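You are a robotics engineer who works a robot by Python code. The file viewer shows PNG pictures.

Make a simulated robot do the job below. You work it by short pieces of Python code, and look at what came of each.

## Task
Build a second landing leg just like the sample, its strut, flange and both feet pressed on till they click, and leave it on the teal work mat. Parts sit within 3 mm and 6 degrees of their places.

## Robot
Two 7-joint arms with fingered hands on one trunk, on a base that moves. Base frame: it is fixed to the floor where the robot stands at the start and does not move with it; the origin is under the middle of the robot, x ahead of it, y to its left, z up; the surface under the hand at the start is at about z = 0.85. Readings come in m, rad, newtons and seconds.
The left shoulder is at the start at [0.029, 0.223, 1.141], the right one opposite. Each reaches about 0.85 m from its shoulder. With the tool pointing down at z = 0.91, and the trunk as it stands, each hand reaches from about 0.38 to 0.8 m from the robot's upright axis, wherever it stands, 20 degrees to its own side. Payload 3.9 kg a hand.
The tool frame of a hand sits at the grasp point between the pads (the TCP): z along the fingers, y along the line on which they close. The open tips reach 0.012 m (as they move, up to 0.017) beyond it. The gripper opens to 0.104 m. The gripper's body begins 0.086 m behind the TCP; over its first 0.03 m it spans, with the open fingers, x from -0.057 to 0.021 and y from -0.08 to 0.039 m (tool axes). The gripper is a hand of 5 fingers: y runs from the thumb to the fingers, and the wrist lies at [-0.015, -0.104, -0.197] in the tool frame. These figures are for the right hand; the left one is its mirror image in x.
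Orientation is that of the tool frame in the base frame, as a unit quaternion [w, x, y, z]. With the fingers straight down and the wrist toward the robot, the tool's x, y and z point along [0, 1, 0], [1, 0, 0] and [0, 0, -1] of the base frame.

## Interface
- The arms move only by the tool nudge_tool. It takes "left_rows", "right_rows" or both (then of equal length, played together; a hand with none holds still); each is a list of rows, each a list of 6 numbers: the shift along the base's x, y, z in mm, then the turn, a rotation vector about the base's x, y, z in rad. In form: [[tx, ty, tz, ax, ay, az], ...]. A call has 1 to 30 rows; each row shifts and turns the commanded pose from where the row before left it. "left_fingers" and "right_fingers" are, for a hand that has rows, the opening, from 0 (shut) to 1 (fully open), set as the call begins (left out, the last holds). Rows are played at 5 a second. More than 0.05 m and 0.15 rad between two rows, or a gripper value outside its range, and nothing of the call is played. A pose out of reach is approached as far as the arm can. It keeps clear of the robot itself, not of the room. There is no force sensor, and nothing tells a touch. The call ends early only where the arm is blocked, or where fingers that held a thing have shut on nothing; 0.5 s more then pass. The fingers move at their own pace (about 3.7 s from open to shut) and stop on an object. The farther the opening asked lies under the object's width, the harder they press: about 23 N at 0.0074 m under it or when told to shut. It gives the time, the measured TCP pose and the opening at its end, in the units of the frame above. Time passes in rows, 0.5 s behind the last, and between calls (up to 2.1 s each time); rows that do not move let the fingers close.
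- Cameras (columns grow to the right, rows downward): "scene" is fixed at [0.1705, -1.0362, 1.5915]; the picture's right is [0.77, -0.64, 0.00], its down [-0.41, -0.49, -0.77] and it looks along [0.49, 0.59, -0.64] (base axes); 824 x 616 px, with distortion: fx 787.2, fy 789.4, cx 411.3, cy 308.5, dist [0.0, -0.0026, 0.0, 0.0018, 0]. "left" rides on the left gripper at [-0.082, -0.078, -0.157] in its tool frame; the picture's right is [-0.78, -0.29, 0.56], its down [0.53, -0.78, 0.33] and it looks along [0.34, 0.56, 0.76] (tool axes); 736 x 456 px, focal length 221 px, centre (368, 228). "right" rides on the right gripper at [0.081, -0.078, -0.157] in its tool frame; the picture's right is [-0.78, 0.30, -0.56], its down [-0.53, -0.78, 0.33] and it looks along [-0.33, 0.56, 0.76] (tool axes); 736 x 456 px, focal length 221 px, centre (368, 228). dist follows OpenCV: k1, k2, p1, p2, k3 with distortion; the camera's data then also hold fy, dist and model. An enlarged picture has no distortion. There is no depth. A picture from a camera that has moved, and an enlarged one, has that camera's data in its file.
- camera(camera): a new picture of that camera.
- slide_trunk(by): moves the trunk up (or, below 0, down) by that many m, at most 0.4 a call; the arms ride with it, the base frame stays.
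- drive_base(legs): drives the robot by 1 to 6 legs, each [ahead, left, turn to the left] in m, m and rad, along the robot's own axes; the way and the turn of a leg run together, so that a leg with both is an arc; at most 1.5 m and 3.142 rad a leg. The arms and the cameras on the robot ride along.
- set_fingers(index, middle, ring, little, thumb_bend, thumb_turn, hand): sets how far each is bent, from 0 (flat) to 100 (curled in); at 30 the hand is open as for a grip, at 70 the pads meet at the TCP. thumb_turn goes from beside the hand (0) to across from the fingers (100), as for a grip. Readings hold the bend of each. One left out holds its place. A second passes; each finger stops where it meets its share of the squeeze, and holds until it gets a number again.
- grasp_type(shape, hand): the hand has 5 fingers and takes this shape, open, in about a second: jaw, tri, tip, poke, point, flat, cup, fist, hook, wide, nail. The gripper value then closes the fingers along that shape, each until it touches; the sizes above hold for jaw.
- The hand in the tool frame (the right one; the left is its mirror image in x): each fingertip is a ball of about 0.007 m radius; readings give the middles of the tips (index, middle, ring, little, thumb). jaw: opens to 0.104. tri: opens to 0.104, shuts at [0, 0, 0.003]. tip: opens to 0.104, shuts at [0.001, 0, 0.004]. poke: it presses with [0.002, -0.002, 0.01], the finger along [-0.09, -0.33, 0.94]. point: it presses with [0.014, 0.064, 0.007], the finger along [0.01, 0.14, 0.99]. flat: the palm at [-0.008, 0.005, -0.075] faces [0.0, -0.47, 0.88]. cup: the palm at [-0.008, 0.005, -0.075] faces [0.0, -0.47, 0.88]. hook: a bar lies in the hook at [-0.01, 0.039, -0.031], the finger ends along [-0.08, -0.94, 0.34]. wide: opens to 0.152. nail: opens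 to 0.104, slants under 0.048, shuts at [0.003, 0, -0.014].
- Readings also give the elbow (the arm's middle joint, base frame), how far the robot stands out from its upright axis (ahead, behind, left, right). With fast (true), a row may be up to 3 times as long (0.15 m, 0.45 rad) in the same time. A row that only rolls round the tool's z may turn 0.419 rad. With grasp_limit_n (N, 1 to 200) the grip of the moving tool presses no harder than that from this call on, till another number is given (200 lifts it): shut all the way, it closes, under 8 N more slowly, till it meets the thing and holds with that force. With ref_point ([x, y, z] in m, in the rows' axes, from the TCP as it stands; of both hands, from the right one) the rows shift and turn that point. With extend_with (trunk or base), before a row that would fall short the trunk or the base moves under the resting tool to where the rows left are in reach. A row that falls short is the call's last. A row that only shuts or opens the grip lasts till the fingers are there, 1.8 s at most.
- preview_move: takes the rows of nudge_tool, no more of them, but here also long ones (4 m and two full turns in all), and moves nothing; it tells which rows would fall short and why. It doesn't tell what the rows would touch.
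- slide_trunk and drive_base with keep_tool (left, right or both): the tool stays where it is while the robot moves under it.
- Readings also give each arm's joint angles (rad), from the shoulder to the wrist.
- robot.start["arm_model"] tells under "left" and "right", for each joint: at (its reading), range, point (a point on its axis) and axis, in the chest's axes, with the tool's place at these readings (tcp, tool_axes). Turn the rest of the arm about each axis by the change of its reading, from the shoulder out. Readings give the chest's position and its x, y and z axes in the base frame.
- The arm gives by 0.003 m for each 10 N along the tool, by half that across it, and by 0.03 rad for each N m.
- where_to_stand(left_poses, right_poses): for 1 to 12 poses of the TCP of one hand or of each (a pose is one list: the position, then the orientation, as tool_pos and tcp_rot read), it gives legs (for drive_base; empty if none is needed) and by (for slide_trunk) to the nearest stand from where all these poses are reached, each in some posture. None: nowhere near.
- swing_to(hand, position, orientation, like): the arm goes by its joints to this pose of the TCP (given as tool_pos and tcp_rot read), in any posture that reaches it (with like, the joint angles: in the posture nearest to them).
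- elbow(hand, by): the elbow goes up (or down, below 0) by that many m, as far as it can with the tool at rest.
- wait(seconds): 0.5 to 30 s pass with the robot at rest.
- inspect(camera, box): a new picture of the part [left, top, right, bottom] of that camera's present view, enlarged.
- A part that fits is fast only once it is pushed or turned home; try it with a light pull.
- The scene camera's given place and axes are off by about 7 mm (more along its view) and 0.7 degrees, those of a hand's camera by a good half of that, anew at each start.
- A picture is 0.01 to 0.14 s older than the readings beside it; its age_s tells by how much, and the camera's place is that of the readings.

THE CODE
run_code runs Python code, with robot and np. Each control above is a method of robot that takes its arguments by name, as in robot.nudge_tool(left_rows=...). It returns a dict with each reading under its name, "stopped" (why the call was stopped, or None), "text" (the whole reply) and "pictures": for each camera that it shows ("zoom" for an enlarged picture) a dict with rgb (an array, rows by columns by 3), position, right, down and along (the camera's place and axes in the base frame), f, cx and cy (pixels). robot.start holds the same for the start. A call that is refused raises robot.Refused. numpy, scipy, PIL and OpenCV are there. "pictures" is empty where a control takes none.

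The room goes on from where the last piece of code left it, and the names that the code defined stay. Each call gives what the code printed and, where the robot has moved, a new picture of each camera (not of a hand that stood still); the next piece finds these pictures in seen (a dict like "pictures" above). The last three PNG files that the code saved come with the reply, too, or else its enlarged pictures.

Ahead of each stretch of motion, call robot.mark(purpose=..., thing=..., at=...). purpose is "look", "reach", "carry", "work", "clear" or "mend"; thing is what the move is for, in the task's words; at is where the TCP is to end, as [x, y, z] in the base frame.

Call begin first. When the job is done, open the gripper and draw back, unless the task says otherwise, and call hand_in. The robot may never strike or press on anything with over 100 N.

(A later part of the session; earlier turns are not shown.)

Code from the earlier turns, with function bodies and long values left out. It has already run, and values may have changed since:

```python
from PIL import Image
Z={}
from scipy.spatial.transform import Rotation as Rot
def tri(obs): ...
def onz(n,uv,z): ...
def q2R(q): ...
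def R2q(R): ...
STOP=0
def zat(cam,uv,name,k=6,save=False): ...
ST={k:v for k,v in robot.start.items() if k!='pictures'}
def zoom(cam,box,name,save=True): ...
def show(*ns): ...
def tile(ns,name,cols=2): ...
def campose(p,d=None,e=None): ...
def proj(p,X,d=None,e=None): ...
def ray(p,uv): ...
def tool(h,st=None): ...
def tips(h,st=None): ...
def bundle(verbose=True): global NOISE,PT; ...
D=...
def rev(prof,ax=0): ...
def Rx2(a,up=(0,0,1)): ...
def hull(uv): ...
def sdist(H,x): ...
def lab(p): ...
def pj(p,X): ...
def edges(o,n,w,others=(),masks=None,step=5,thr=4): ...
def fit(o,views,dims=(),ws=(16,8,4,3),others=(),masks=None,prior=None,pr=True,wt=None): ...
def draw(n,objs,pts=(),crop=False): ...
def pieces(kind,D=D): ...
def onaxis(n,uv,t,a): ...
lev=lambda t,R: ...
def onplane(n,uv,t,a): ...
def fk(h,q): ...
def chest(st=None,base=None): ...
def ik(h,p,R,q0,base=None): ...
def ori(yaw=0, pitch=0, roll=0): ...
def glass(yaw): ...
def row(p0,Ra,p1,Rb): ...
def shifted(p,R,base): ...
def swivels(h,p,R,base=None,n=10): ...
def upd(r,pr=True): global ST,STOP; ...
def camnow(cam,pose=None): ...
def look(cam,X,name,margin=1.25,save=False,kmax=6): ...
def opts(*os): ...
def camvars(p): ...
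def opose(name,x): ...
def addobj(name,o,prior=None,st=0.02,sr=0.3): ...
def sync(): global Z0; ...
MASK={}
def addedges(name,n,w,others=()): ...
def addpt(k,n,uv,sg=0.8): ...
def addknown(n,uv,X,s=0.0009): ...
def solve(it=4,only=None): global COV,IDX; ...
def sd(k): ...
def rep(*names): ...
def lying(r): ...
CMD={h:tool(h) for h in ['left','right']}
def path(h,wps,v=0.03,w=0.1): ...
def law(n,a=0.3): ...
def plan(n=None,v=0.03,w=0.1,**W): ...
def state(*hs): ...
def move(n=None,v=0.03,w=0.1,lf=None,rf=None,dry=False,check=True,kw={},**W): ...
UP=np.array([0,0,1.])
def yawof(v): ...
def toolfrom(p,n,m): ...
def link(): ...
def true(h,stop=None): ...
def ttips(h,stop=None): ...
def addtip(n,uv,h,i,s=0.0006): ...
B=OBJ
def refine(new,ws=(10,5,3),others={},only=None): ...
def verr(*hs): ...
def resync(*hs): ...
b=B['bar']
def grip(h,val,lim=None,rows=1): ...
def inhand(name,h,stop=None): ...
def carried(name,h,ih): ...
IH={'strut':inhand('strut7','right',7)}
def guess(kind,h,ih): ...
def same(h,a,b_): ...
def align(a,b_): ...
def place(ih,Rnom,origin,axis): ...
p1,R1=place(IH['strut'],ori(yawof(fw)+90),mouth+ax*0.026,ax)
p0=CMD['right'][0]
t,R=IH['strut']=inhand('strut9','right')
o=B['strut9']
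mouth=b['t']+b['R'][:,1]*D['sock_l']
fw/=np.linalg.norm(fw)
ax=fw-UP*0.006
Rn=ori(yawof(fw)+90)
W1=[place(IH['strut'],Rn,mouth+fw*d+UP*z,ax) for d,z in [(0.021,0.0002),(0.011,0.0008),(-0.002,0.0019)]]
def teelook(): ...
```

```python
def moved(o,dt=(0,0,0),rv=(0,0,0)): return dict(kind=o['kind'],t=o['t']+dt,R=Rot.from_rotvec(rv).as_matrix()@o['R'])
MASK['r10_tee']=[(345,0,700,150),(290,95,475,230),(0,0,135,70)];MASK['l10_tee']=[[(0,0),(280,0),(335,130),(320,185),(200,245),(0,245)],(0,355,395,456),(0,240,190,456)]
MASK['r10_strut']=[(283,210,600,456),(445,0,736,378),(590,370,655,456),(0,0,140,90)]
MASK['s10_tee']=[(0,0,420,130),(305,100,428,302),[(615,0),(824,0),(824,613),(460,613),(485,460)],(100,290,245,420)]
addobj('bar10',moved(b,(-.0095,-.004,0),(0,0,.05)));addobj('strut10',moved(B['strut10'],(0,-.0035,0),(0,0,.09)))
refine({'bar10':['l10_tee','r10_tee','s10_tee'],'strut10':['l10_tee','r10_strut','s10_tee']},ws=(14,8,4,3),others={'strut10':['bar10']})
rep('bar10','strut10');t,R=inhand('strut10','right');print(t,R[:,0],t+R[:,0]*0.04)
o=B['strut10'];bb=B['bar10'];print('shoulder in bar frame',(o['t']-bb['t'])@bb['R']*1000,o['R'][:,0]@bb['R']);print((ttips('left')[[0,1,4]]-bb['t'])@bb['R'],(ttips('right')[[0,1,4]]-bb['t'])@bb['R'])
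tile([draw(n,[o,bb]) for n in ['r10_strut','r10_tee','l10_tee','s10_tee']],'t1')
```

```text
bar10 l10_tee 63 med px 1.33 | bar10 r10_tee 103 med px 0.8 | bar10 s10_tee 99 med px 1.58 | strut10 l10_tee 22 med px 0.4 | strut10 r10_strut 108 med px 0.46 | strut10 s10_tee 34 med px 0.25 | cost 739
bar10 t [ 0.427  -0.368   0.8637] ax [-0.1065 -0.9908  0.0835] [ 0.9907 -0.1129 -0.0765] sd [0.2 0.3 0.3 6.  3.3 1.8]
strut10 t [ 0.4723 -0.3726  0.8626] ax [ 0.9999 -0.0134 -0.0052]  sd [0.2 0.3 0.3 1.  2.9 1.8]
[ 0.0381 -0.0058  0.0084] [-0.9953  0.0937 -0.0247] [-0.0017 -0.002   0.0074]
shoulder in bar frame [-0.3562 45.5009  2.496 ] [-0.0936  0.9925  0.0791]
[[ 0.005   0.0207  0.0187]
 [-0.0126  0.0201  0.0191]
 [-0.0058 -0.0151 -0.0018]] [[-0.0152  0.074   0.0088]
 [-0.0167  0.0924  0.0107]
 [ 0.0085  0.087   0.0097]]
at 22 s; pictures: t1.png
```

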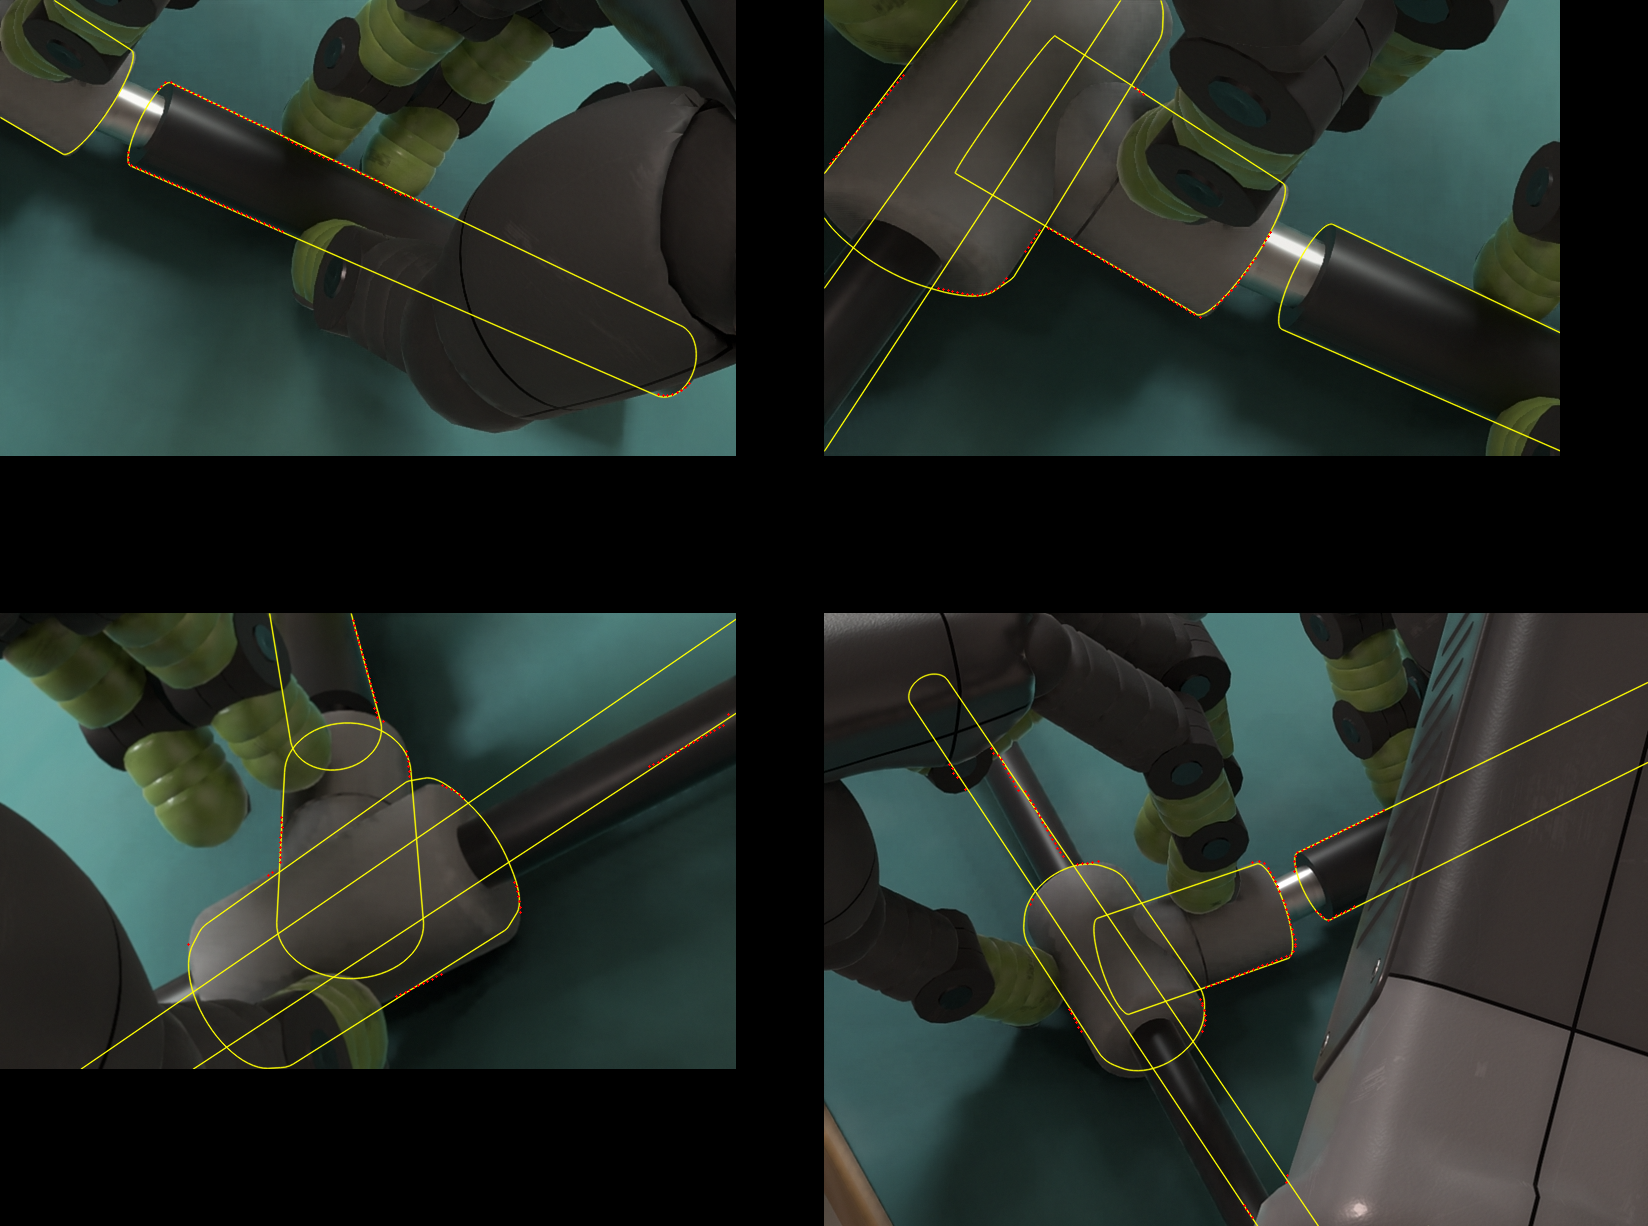

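```python
addobj('bar10',moved(b,(-.0095,-.003,0),(0,-.05,-.05)),lambda t,R,z:[(t[2]-z-.012)/.0007,R[2,0]/.005])
refine({'bar10':['l10_tee','r10_tee','s10_tee'],'strut10':['l10_tee','r10_strut','s10_tee']},ws=(14,8,4,3),others={'strut10':['bar10']})
rep('bar10','strut10');t,R=inhand('strut10','right');print(t,R[:,0],t+R[:,0]*0.04);verr()
o=B['strut10'];bb=B['bar10'];print('shoulder in bar frame',(o['t']-bb['t'])@bb['R']*1000,o['R'][:,0]@bb['R']);print((ttips('left')[[0,1,4]]-bb['t'])@bb['R'],(ttips('right')[[0,1,4]]-bb['t'])@bb['R'])
tile([draw(n,[o,bb]) for n in ['r10_tee','l10_tee']],'t1')
```

```text
bar10 l10_tee 200 med px 0.44 | bar10 r10_tee 166 med px 0.49 | bar10 s10_tee 205 med px 0.46 | strut10 l10_tee 19 med px 0.14 | strut10 r10_strut 108 med px 0.42 | strut10 s10_tee 34 med px 0.26 | cost 688
bar10 t [ 0.4275 -0.3677  0.8625] ax [-0.1505 -0.9886  0.0017] [ 0.9886 -0.1505  0.0023] sd [0.2 0.2 0.3 4.1 2.  1.2]
strut10 t [ 0.4722 -0.3729  0.863 ] ax [ 0.9999 -0.0113 -0.0061]  sd [0.2 0.3 0.3 1.  2.9 1.7]
[ 0.0382 -0.006   0.008 ] [-0.9952  0.0954 -0.0232] [-0.0016 -0.0022  0.007 ]
left true [ 0.4304 -0.3627  0.8756] -cmd [-1.7 -0.6  1. ] [-1.4  5.5 -4. ]
right true [ 0.5111 -0.3711  0.8698] -cmd [ 0.9 -1.6  1. ] [ 1.9  1.  -6.3]
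shoulder in bar frame [-1.5528 44.9937  0.419 ] [-0.1394  0.9902 -0.0082]
[[ 0.0031  0.021   0.0182]
 [-0.0145  0.0197  0.0173]
 [-0.0046 -0.0166 -0.0002]] [[-0.0182  0.0733  0.0028]
 [-0.0205  0.0916  0.0031]
 [ 0.0049  0.0873  0.0046]]
at 22 s; pictures: t1.png
```

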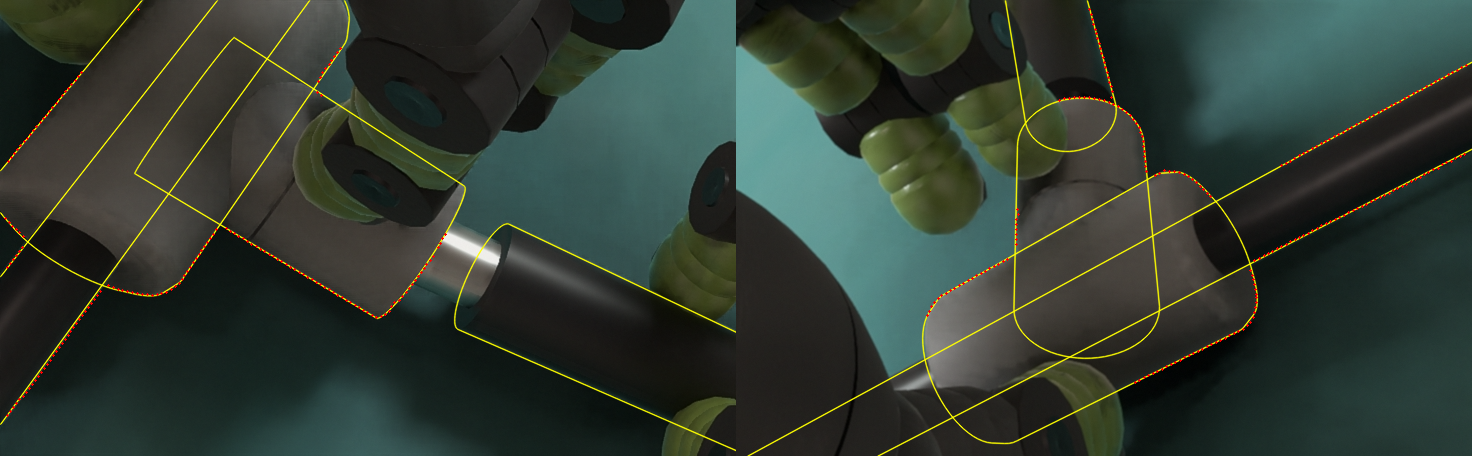

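```python
p,R=CMD['right'];p1=p+fw*0.007+[0,0.001,-0.001]
robot.mark(purpose='mend',thing='strut (ease off the cocked pin)',at=list(p1))
move(right=[(p1,R)],n=3)
teelook()
```

```text
right p [ 0.5141 -0.3705  0.8686] err mm [-3.  -1.3  0.8] rot mrad [3. 7. 0.] w 0.0062 bend [67.0, 68.0, 100.0, 100.0, 65.0, 100.0] elb [0.2962, -0.6654, 1.0002] q [0.752, 0.326, -0.846, 1.56, 1.208, -1.368, -0.716]
sl2 r11_sl2 222 med px 0.46 | sl2 l11_sl2 78 med px 0.23 | sl1 r11_sl1 169 med px 0.49 | cost 724
left true [ 0.432  -0.3623  0.8749] -cmd [-0.1 -0.2  0.3] [-0.7  1.2  0.3]
right true [ 0.5148 -0.3708  0.8686] -cmd [-2.3 -1.6  0.9] [ 1.9  8.7 -1.9]
[[-0.0094, 0.0188, 0.0034], [0.0082, 0.018, 0.0041], [0.0247, -0.0072, -0.0545], [0.036, -0.009, -0.0619], [0.0, -0.0193, 0.003]] [[0.0084, 0.0084, 0.0037], [-0.0095, 0.0102, 0.0038], [-0.0255, -0.0039, -0.066], [-0.0371, -0.005, -0.0712], [-0.0009, -0.0135, 0.0029]]
at 23 s; pictures: scene, right, t1.png
```

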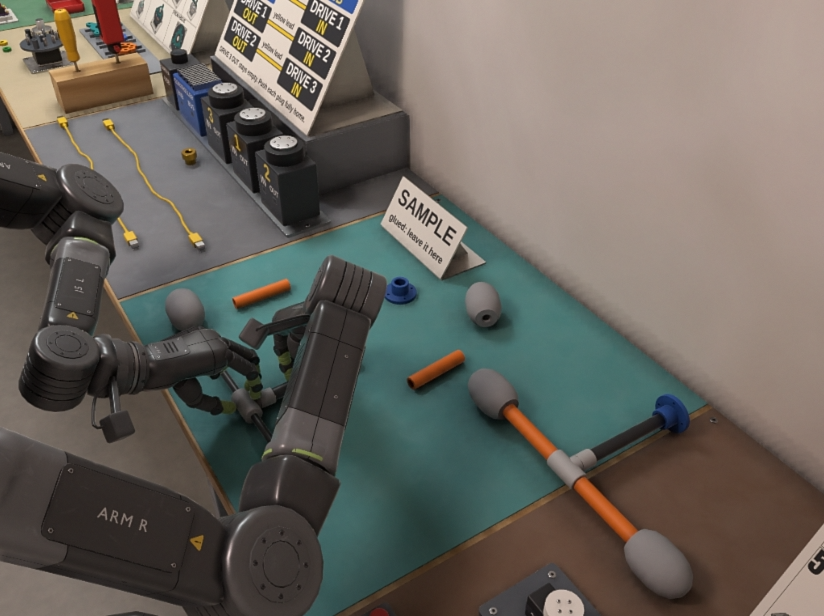

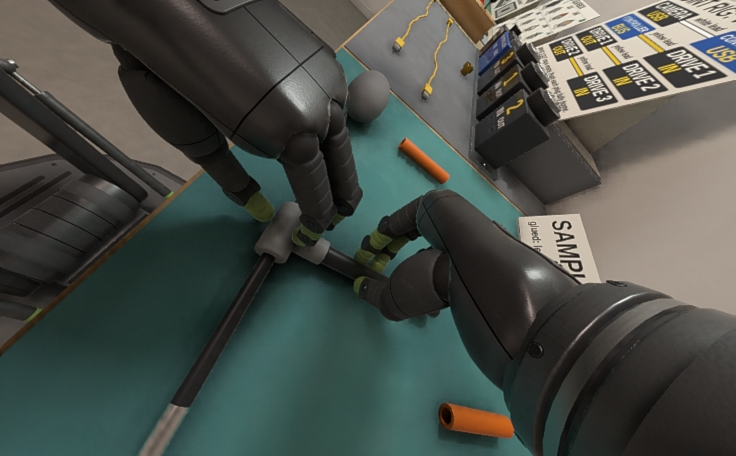

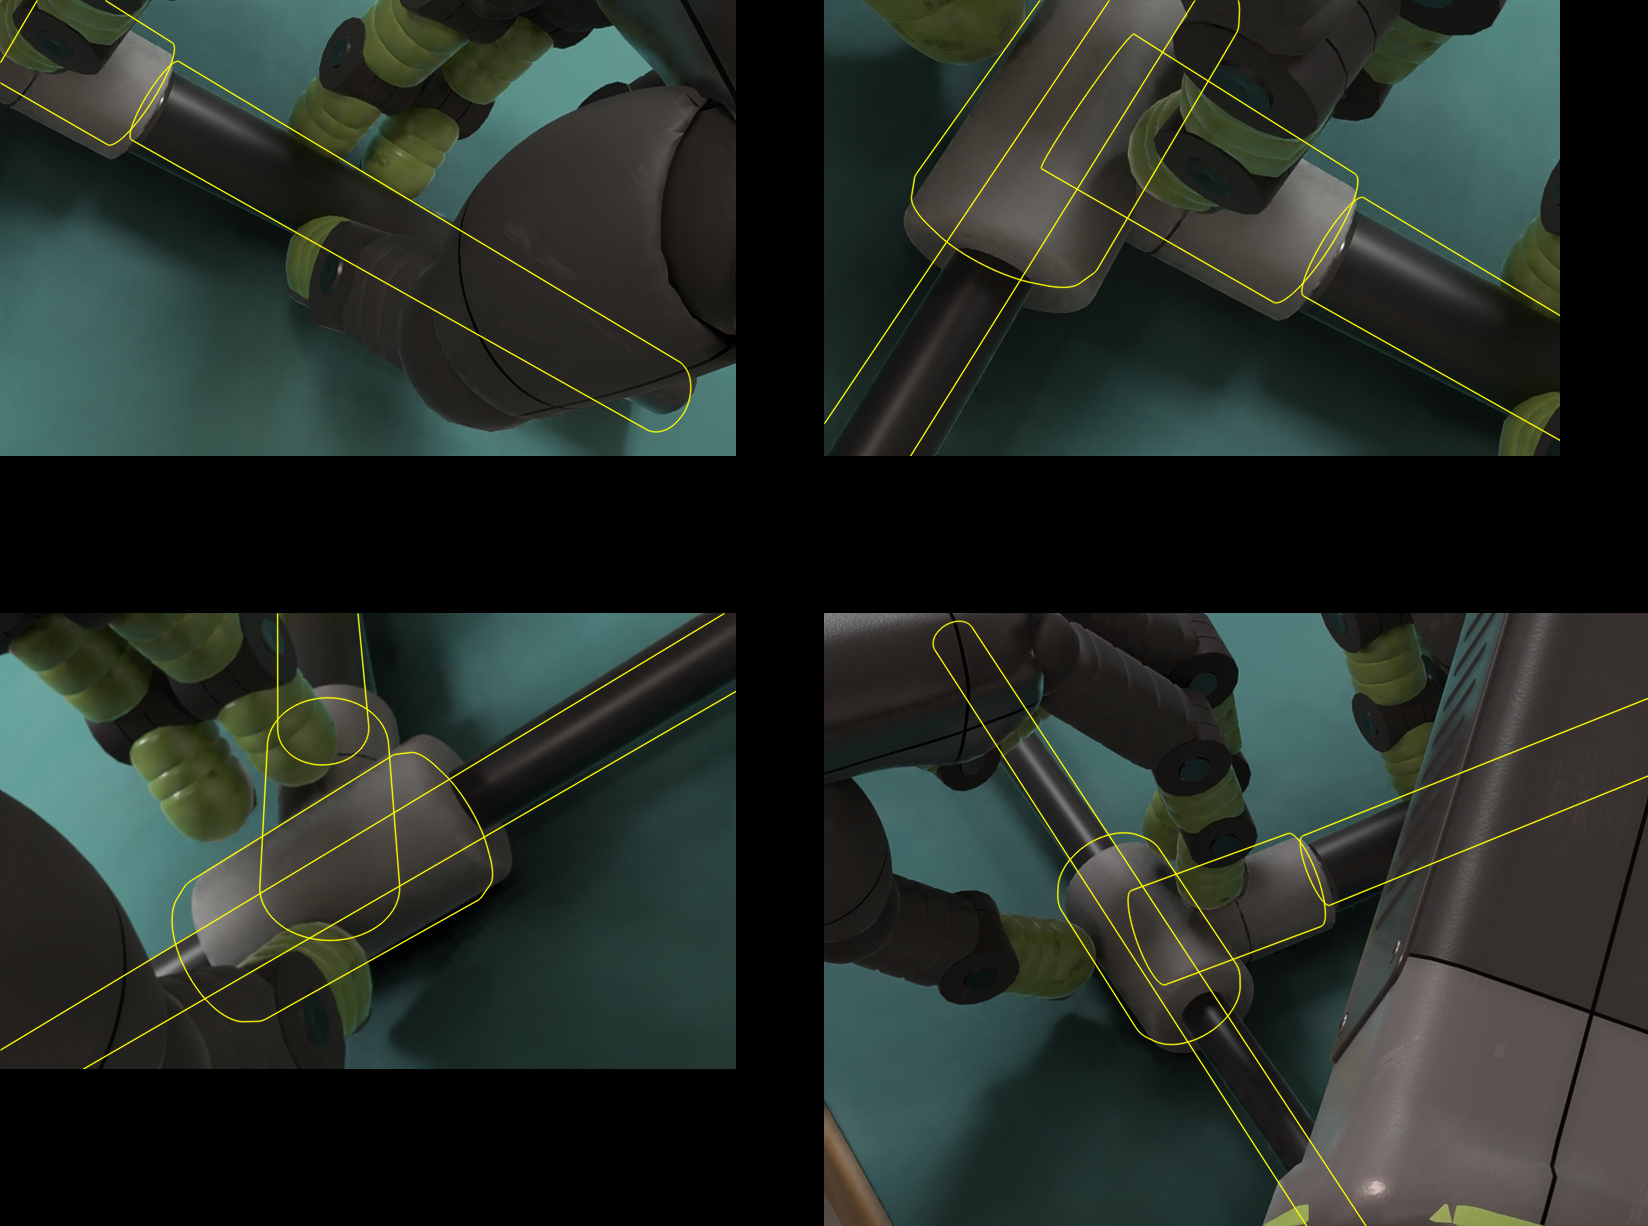

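```python
def teefit(b0,s0,ws=(14,8,4,3)):
    k=str(STOP)
    for n in ['r%s_tee','l%s_tee','r%s_strut','s%s_tee']: MASK.setdefault(n%k,MASK[n%'11'])
    addobj('bar'+k,b0,lambda t,R,z:[(t[2]-z-.012)/.001,R[2,0]/.005]);addobj('strut'+k,s0)
    refine({'bar'+k:[c+k+'_tee' for c in 'lrs'],'strut'+k:['l'+k+'_tee','r'+k+'_strut','s'+k+'_tee']},ws=ws,others={'strut'+k:['bar'+k],'bar'+k:['strut'+k]})
    rep('bar'+k,'strut'+k);t,R=inhand('strut'+k,'right');print('in hand',t,R[:,0],t+R[:,0]*0.04);verr()
    o=B['strut'+k];bb=B['bar'+k];print('shoulder in bar frame',(o['t']-bb['t'])@bb['R']*1000,o['R'][:,0]@bb['R']);print((ttips('left')[[0,1,4]]-bb['t'])@bb['R'],(ttips('right')[[0,1,4]]-bb['t'])@bb['R'])
    tile([draw(n,[o,bb]) for n in ['r'+k+'_strut','l'+k+'_tee']],'t2')
MASK['r11_tee']=[(345,0,700,150),(295,85,475,220),(0,0,210,70)];MASK['l11_tee']=[[(0,0),(280,0),(340,130),(325,180),(200,240),(0,240)],(235,305,380,456),(0,350,300,456),(0,240,190,456)]
MASK['r11_strut']=[(280,210,600,456),(445,0,736,375),(590,370,650,456),(0,0,130,80)]
MASK['s11_tee']=[(0,0,430,130),(315,100,438,300),[(625,0),(824,0),(824,613),(470,613),(495,460)],(100,280,275,400)]
teefit(moved(b,(.0005,-.0035,0.0005),(0,-.05,.03)),moved(B['strut11'],(0,-.002,0),(0,0,.04)))
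look('right',mouth,'r11_gap');im=Z['r11_gap']['rgb'];Image.fromarray(im[128:328,238:498]).resize((1040,800),Image.BICUBIC).save('t3.png')
```

```text
bar11 l11_tee 195 med px 0.43 | bar11 r11_tee 208 med px 0.3 | bar11 s11_tee 182 med px 0.3 | strut11 l11_tee 14 med px 0.02 | strut11 r11_strut 106 med px 0.27 | strut11 s11_tee 26 med px 0.21 | cost 771
bar11 t [ 0.4377 -0.3676  0.8625] ax [-0.072  -0.9974  0.0017] [ 0.9965 -0.072  -0.0423] sd [0.2 0.2 0.3 4.7 1.9 1.2]
strut11 t [ 0.4759 -0.3706  0.8613] ax [ 0.9984 -0.057  -0.0034]  sd [0.5 0.3 0.3 1.  3.8 2.4]
in hand [ 0.0384 -0.0038  0.0087] [-0.9984  0.0452 -0.0335] [-0.0015 -0.002   0.0074]
left true [ 0.4323 -0.3622  0.875 ] -cmd [ 0.2 -0.1  0.3] [-0.4  1.3 -0.2]
right true [ 0.5148 -0.3708  0.8686] -cmd [-2.3 -1.6  0.8] [ 2.1  8.4 -1.7]
shoulder in bar frame [ 0.2701 38.3105  0.4461] [-0.0151  0.9991  0.0388]
[[ 0.0048  0.0116  0.0182]
 [-0.0128  0.0116  0.0172]
 [-0.0054 -0.0219  0.0004]] [[-0.011   0.0687  0.0057]
 [-0.0123  0.0866  0.0057]
 [ 0.0112  0.0773  0.0064]]
at 23 s; pictures: t2.png, t3.png
```

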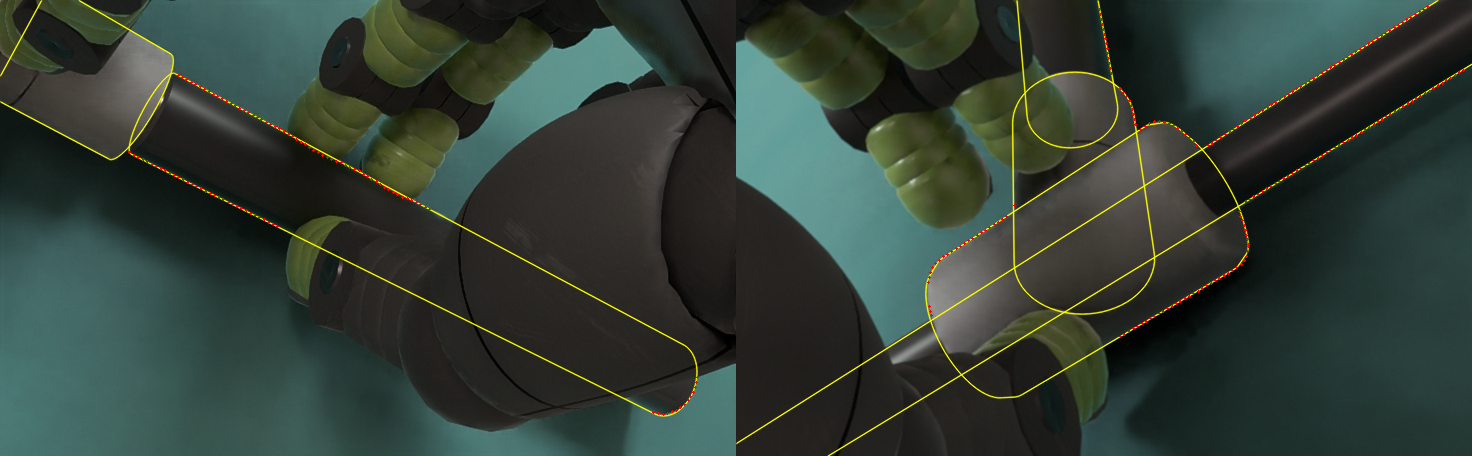

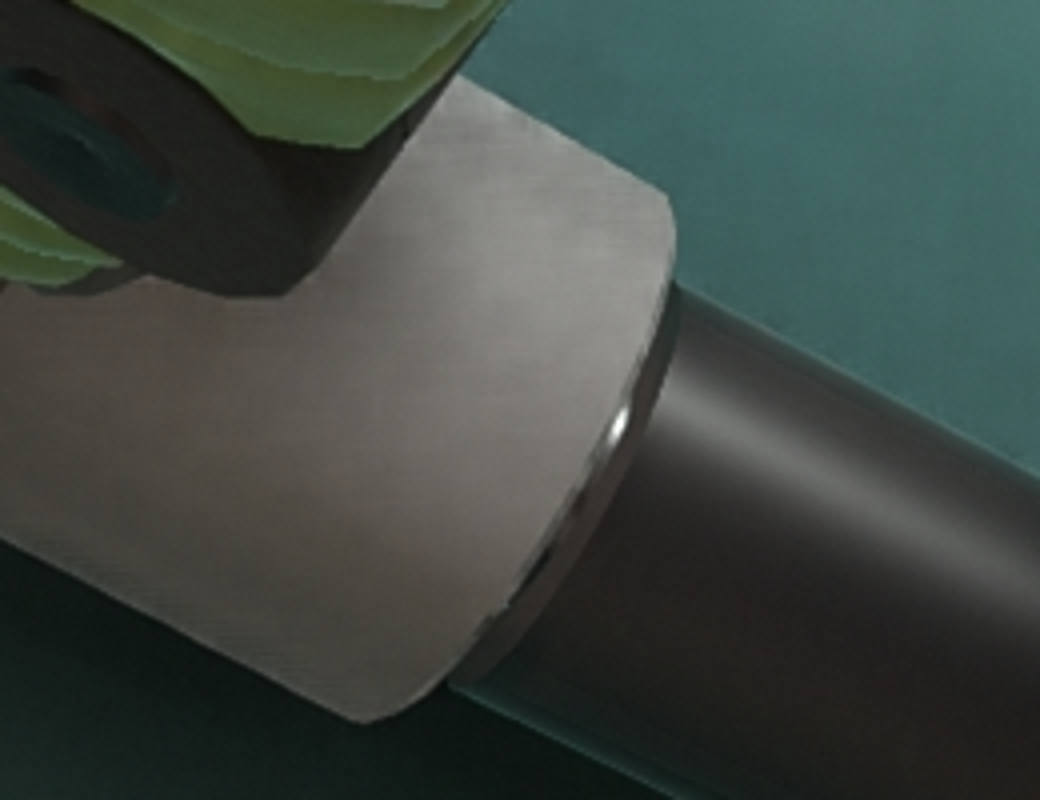

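```python
resync('left');CMD['right']=(true('right')[0]+fw*0.001,CMD['right'][1])
bb=B['bar11'];sx=bb['R'][:,0];fw=bb['R'][:,1]*[1,1,0];fw/=np.linalg.norm(fw)
pl,Rl=CMD['left'];p,R=CMD['right']
robot.mark(purpose='work',thing='strut pressed into the tee till it clicks',at=list(p-fw*0.012))
move(left=[(pl+sx*0.008+fw*0.001+UP*0.0003,Rl)],n=3)
pl,Rl=CMD['left']
move(left=[(pl+fw*0.005,Rl)],right=[(p-fw*0.012+UP*0.0008,R)],n=6)
teelook()
```

```text
left p [ 0.433  -0.3702  0.8753] err mm [0.3 0.  0. ] rot mrad [-1. -1.  0.] w 0.024 bend [61.0, 61.0, 95.0, 96.0, 61.0, 100.0] elb [0.377, -0.0619, 1.0203] q [0.904, 0.274, -1.84, 2.126, -0.29, -1.901, 1.742]
left p [ 0.435  -0.3706  0.8771] err mm [-2.7 -0.   1.8] rot mrad [-1.  4. -4.] w 0.0248 bend [61.0, 61.0, 95.0, 96.0, 60.0, 100.0] elb [0.3771, -0.0579, 1.021] q [0.908, 0.278, -1.827, 2.124, -0.278, -1.89, 1.737]
right p [ 0.5079 -0.3695  0.8706] err mm [4.1 0.5 1.2] rot mrad [ 2. -1. -6.] w 0.0057 bend [67.0, 68.0, 100.0, 100.0, 65.0, 100.0] elb [0.2885, -0.6671, 0.9994] q [0.735, 0.34, -0.846, 1.604, 1.194, -1.365, -0.691]
sl2 r13_sl2 201 med px 0.4 | sl2 l13_sl2 78 med px 0.29 | sl1 r13_sl1 167 med px 0.48 | cost 812
left true [ 0.4351 -0.3711  0.8765] -cmd [-2.6 -0.5  1.2] [-0.7  5.  -2.8]
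right true [ 0.5073 -0.3706  0.8704] -cmd [ 3.4 -0.5  1. ] [ 2.  -0.1 -6.1]
[[-0.0094, 0.0188, 0.0034], [0.0082, 0.018, 0.0041], [0.0247, -0.0072, -0.0545], [0.036, -0.009, -0.0619], [-0.0001, -0.0237, 0.0044]] [[0.0092, 0.01, 0.0054], [-0.0095, 0.0102, 0.0038], [-0.0255, -0.0039, -0.066], [-0.0371, -0.005, -0.0712], [-0.0011, -0.0126, 0.0029]]
at 26 s; pictures: scene, right, left, t1.png
```

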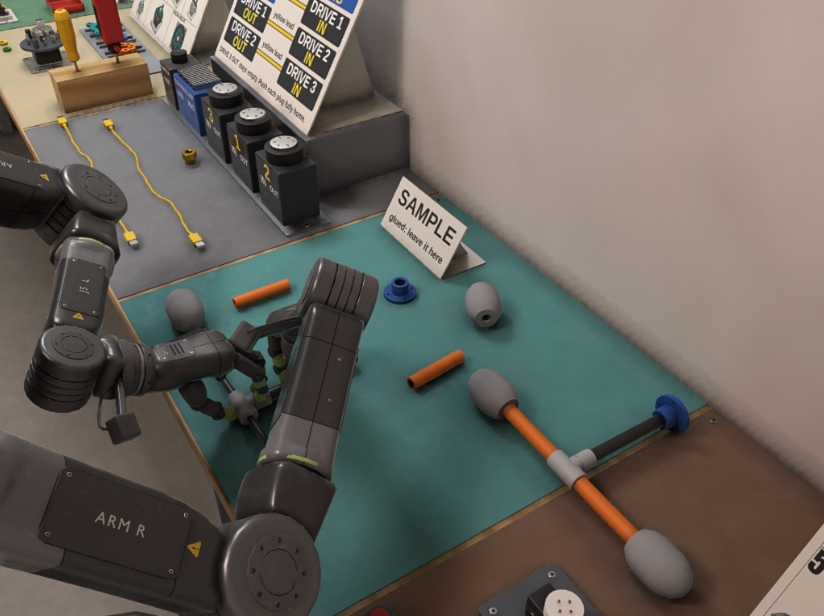

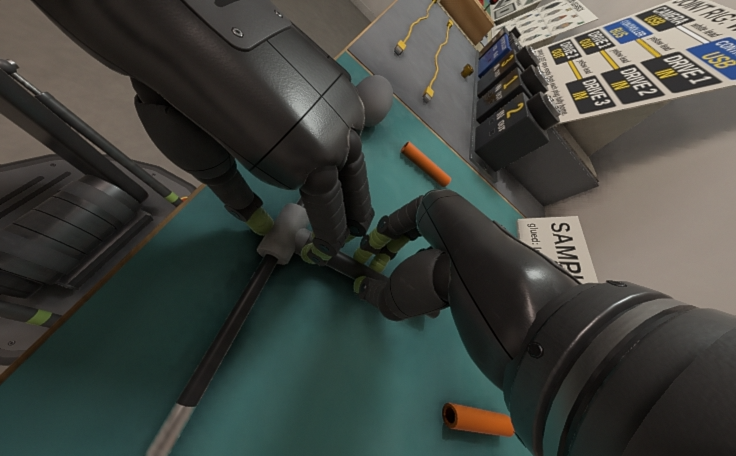

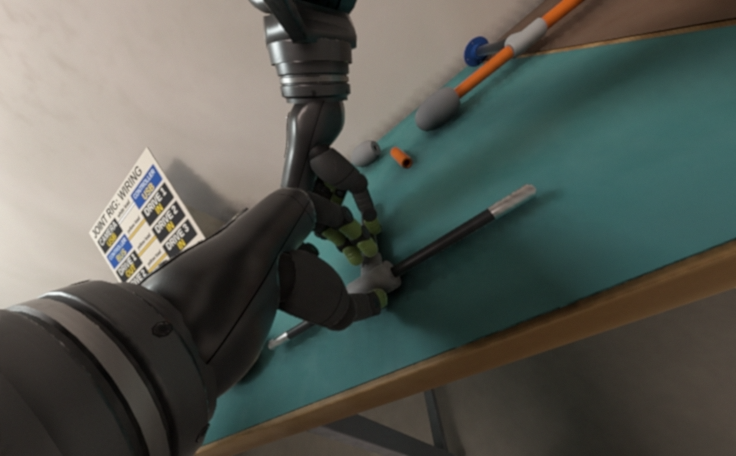

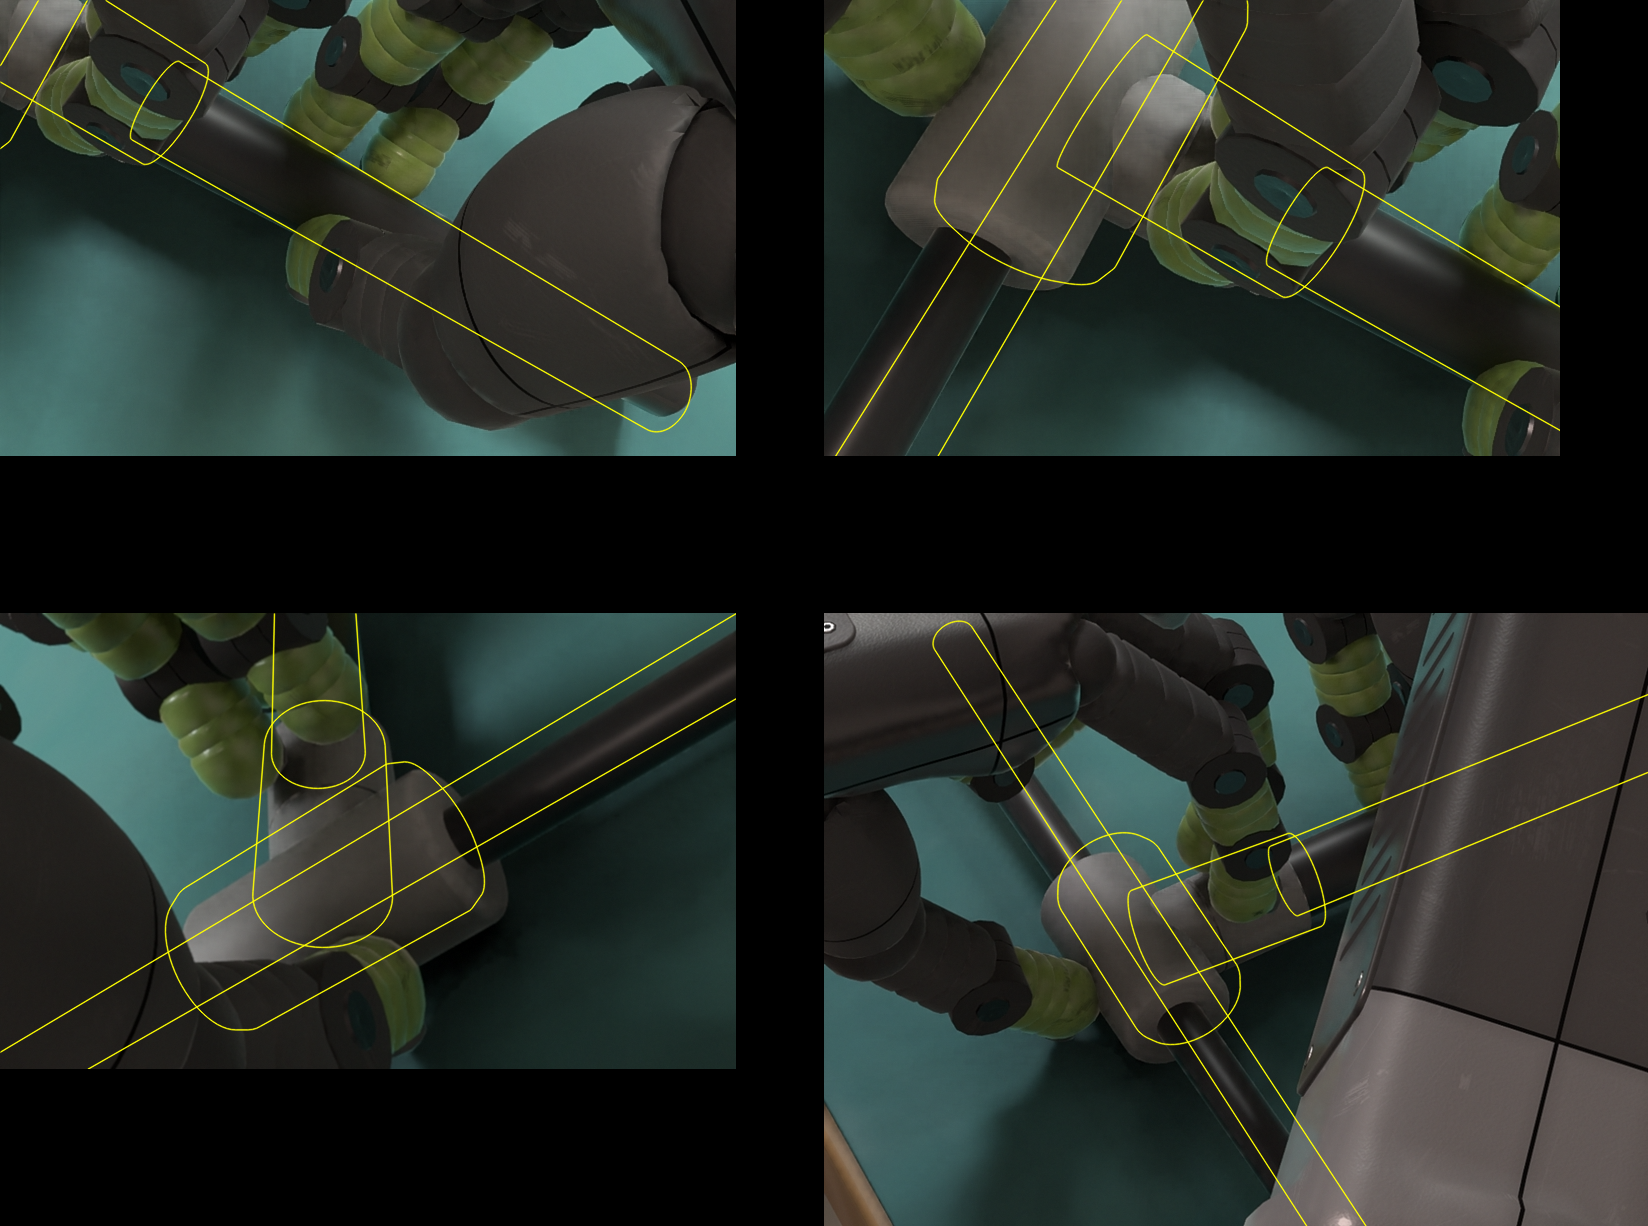

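```python
MASK['r13_tee']=[(360,0,736,170),(318,130,580,300),(0,0,170,125)];MASK['l13_tee']=[(0,0,375,135),(0,0,285,190),(0,320,430,456),(0,240,200,456)]
MASK['r13_strut']=[(280,210,600,456),(445,0,736,375),(590,370,650,456),(0,0,225,170)]
MASK['s13_tee']=[(0,0,460,130),(0,0,260,190),(345,100,468,312),[(625,0),(824,0),(824,613),(445,613),(470,460)],(100,300,280,430)]
teefit(moved(B['bar11'],(-.006,.0003,0)),moved(B['strut11'],(-.0065,.0003,0)),ws=(10,6,4,3))
im=Z['s13_tee']['rgb'];Image.fromarray(np.clip(im[180:380,340:600]*1.6,0,255).astype(np.uint8)).resize((1040,800),Image.BICUBIC).save('t3.png')
```

```text
bar13 l13_tee 178 med px 0.41 | bar13 r13_tee 144 med px 0.45 | bar13 s13_tee 163 med px 0.38 | strut13 r13_strut 86 med px 0.3 | strut13 s13_tee 29 med px 0.52 | cost 872
bar13 t [ 0.4323 -0.3668  0.8624] ax [-0.0725 -0.9974  0.0006] [ 0.9974 -0.0725  0.0021] sd [0.2 0.2 0.3 5.5 1.9 1.3]
strut13 t [ 0.4719 -0.3703  0.8634] ax [ 0.9981 -0.0549 -0.0265]  sd [0.3 0.3 0.3 1.  2.7 1.9]
in hand [ 0.035  -0.0035  0.008 ] [-0.9987  0.0516 -0.0018] [-0.005  -0.0014  0.008 ]
left true [ 0.4353 -0.371   0.8765] -cmd [-2.4 -0.5  1.2] [-0.6  5.  -3. ]
right true [ 0.5072 -0.3706  0.8704] -cmd [ 3.4 -0.5  1. ] [ 2.  -0.2 -6.2]
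shoulder in bar frame [ 0.5535 39.7581  0.9065] [-0.0176  0.9994 -0.0286]
[[ 0.0139  0.0215  0.0191]
 [-0.0037  0.0216  0.0182]
 [ 0.0036 -0.0161 -0.0001]] [[-0.012   0.066   0.0028]
 [-0.0116  0.0848  0.0038]
 [ 0.0109  0.0756  0.0049]]
at 26 s; pictures: t2.png, t3.png
```

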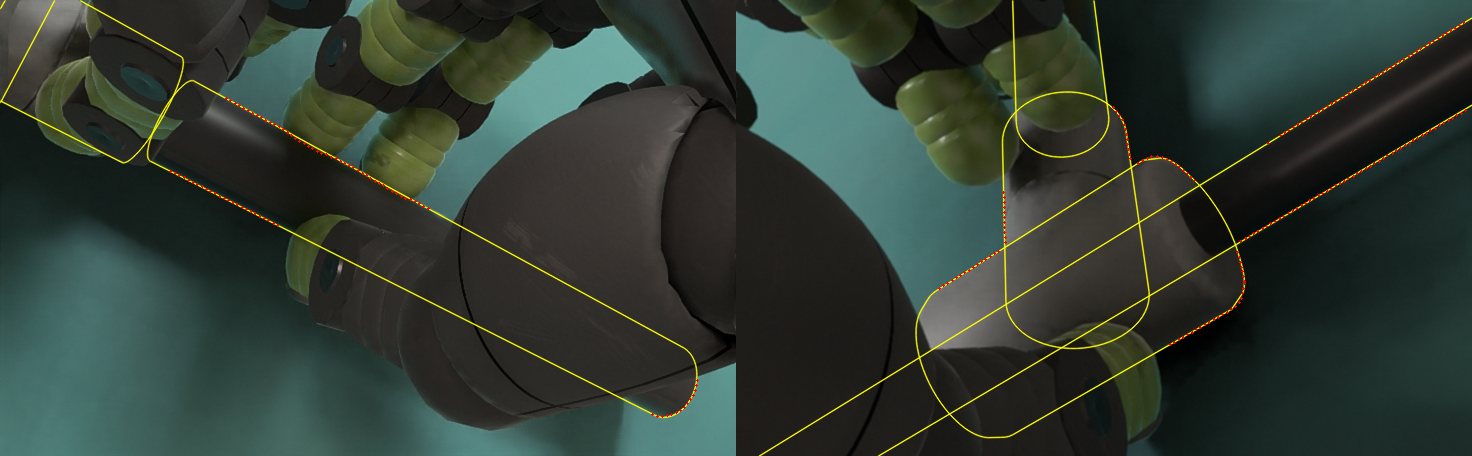

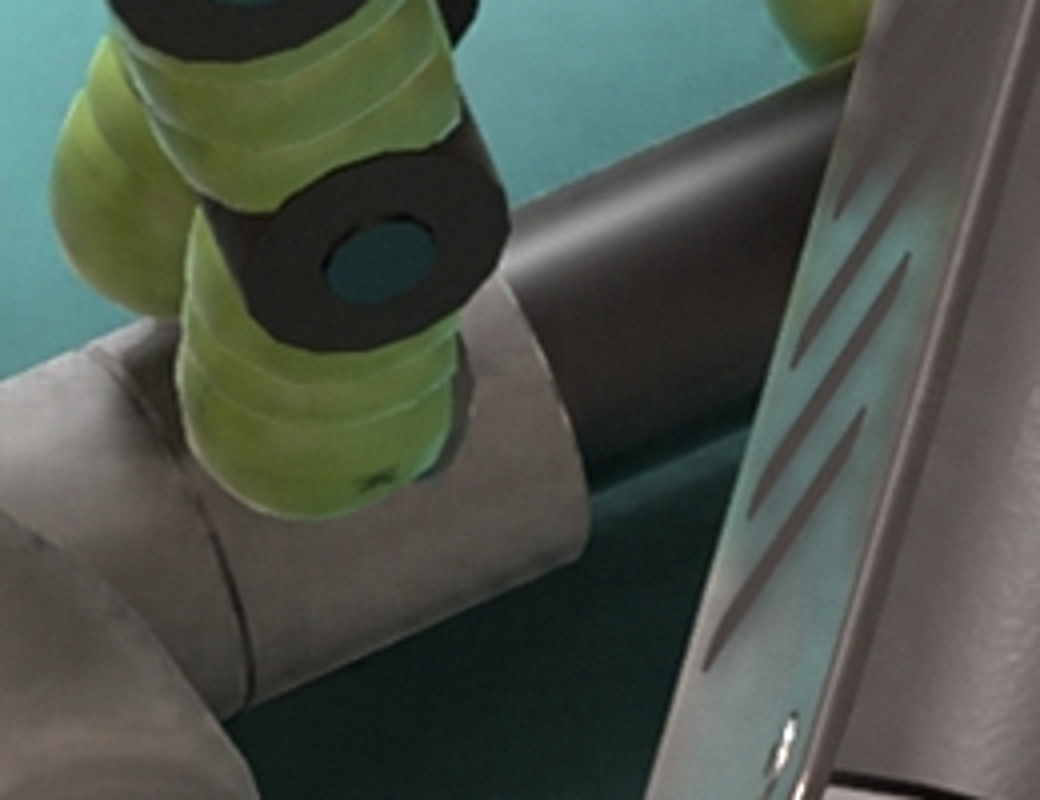

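```python
p,R=CMD['right']
robot.mark(purpose='work',thing='strut pressed into the tee till it clicks',at=list(p-fw*0.004))
move(right=[(p-fw*0.004,R)],n=3);state('left');print(ST['left_fingertips'][4],ST['right_fingertips'])
look('right',opts(guess('strut','right',IH['strut'])),'r14_strut',1.1);look('scene',mouth,'s14_tee')
pl,Rl=CMD['left'];p,R=CMD['right']
robot.mark(purpose='work',thing='light pull on the strut',at=list(p+fw*0.014))
move(left=[(pl-fw*0.005,Rl),(pl-fw*0.0055-sx*0.004,Rl)],right=[(p+fw*0.0145-UP*0.0003,R)],n=5)
teelook()
tile(['r14_strut','s14_tee'],'t2')
```

```text
right p [ 0.5054 -0.3704  0.8702] err mm [ 5.6 -0.6  0.8] rot mrad [  0.  -4. -10.] w 0.0059 bend [67.0, 68.0, 100.0, 100.0, 66.0, 100.0] elb [0.2871, -0.6688, 0.9968] q [0.73, 0.344, -0.848, 1.616, 1.189, -1.363, -0.684]
left p [ 0.4324 -0.3719  0.8761] err mm [-5.3 -1.3  0.8] rot mrad [ 1.  8. -4.] w 0.025 bend [61.0, 61.0, 95.0, 96.0, 60.0, 100.0] elb [0.3804, -0.0617, 1.0248] q [0.906, 0.276, -1.827, 2.126, -0.274, -1.89, 1.735]
[-0.0004, -0.0229, 0.003] [[0.0068, 0.0091, 0.0043], [-0.0091, 0.01, 0.0038], [-0.0255, -0.0039, -0.066], [-0.0371, -0.005, -0.0712], [-0.0017, -0.0139, 0.0032]]
left p [ 0.4326 -0.3669  0.8751] err mm [ 0.1 -0.7 -0.2] rot mrad [ 1. -2.  0.] w 0.0244 bend [61.0, 61.0, 95.0, 96.0, 61.0, 100.0] elb [0.3741, -0.0588, 1.0195] q [0.901, 0.284, -1.834, 2.129, -0.295, -1.894, 1.738]
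right p [ 0.5136 -0.3696  0.8762] err mm [-0.7  1.2  7.1] rot mrad [7. 3. 0.] w 0.0041 bend [71.0, 70.0, 98.0, 99.0, 68.0, 100.0] elb [0.2975, -0.6652, 1.0043] q [0.756, 0.326, -0.843, 1.573, 1.211, -1.374, -0.707]
sl2 r15_sl2 218 med px 0.37 | sl2 l15_sl2 77 med px 0.3 | sl1 r15_sl1 166 med px 0.45 | cost 897
left true [ 0.4328 -0.3671  0.8753] -cmd [ 0.3 -0.9  0. ] [ 0.3 -2.2 -0.3]
right true [ 0.5131 -0.3691  0.8757] -cmd [-1.2  1.7  6.6] [6.2 3.3 0.1]
[[-0.0094, 0.0188, 0.0034], [0.0094, 0.0188, 0.0036], [0.0247, -0.0072, -0.0545], [0.036, -0.009, -0.0619], [-0.0005, -0.0202, 0.0024]] [[0.0083, 0.0051, 0.0042], [-0.0093, 0.0073, 0.0028], [-0.0254, -0.0069, -0.0592], [-0.0357, -0.0074, -0.0648], [0.0023, -0.0067, 0.0002]]
at 29 s; pictures: scene, right, left, t1.png, t2.png
```

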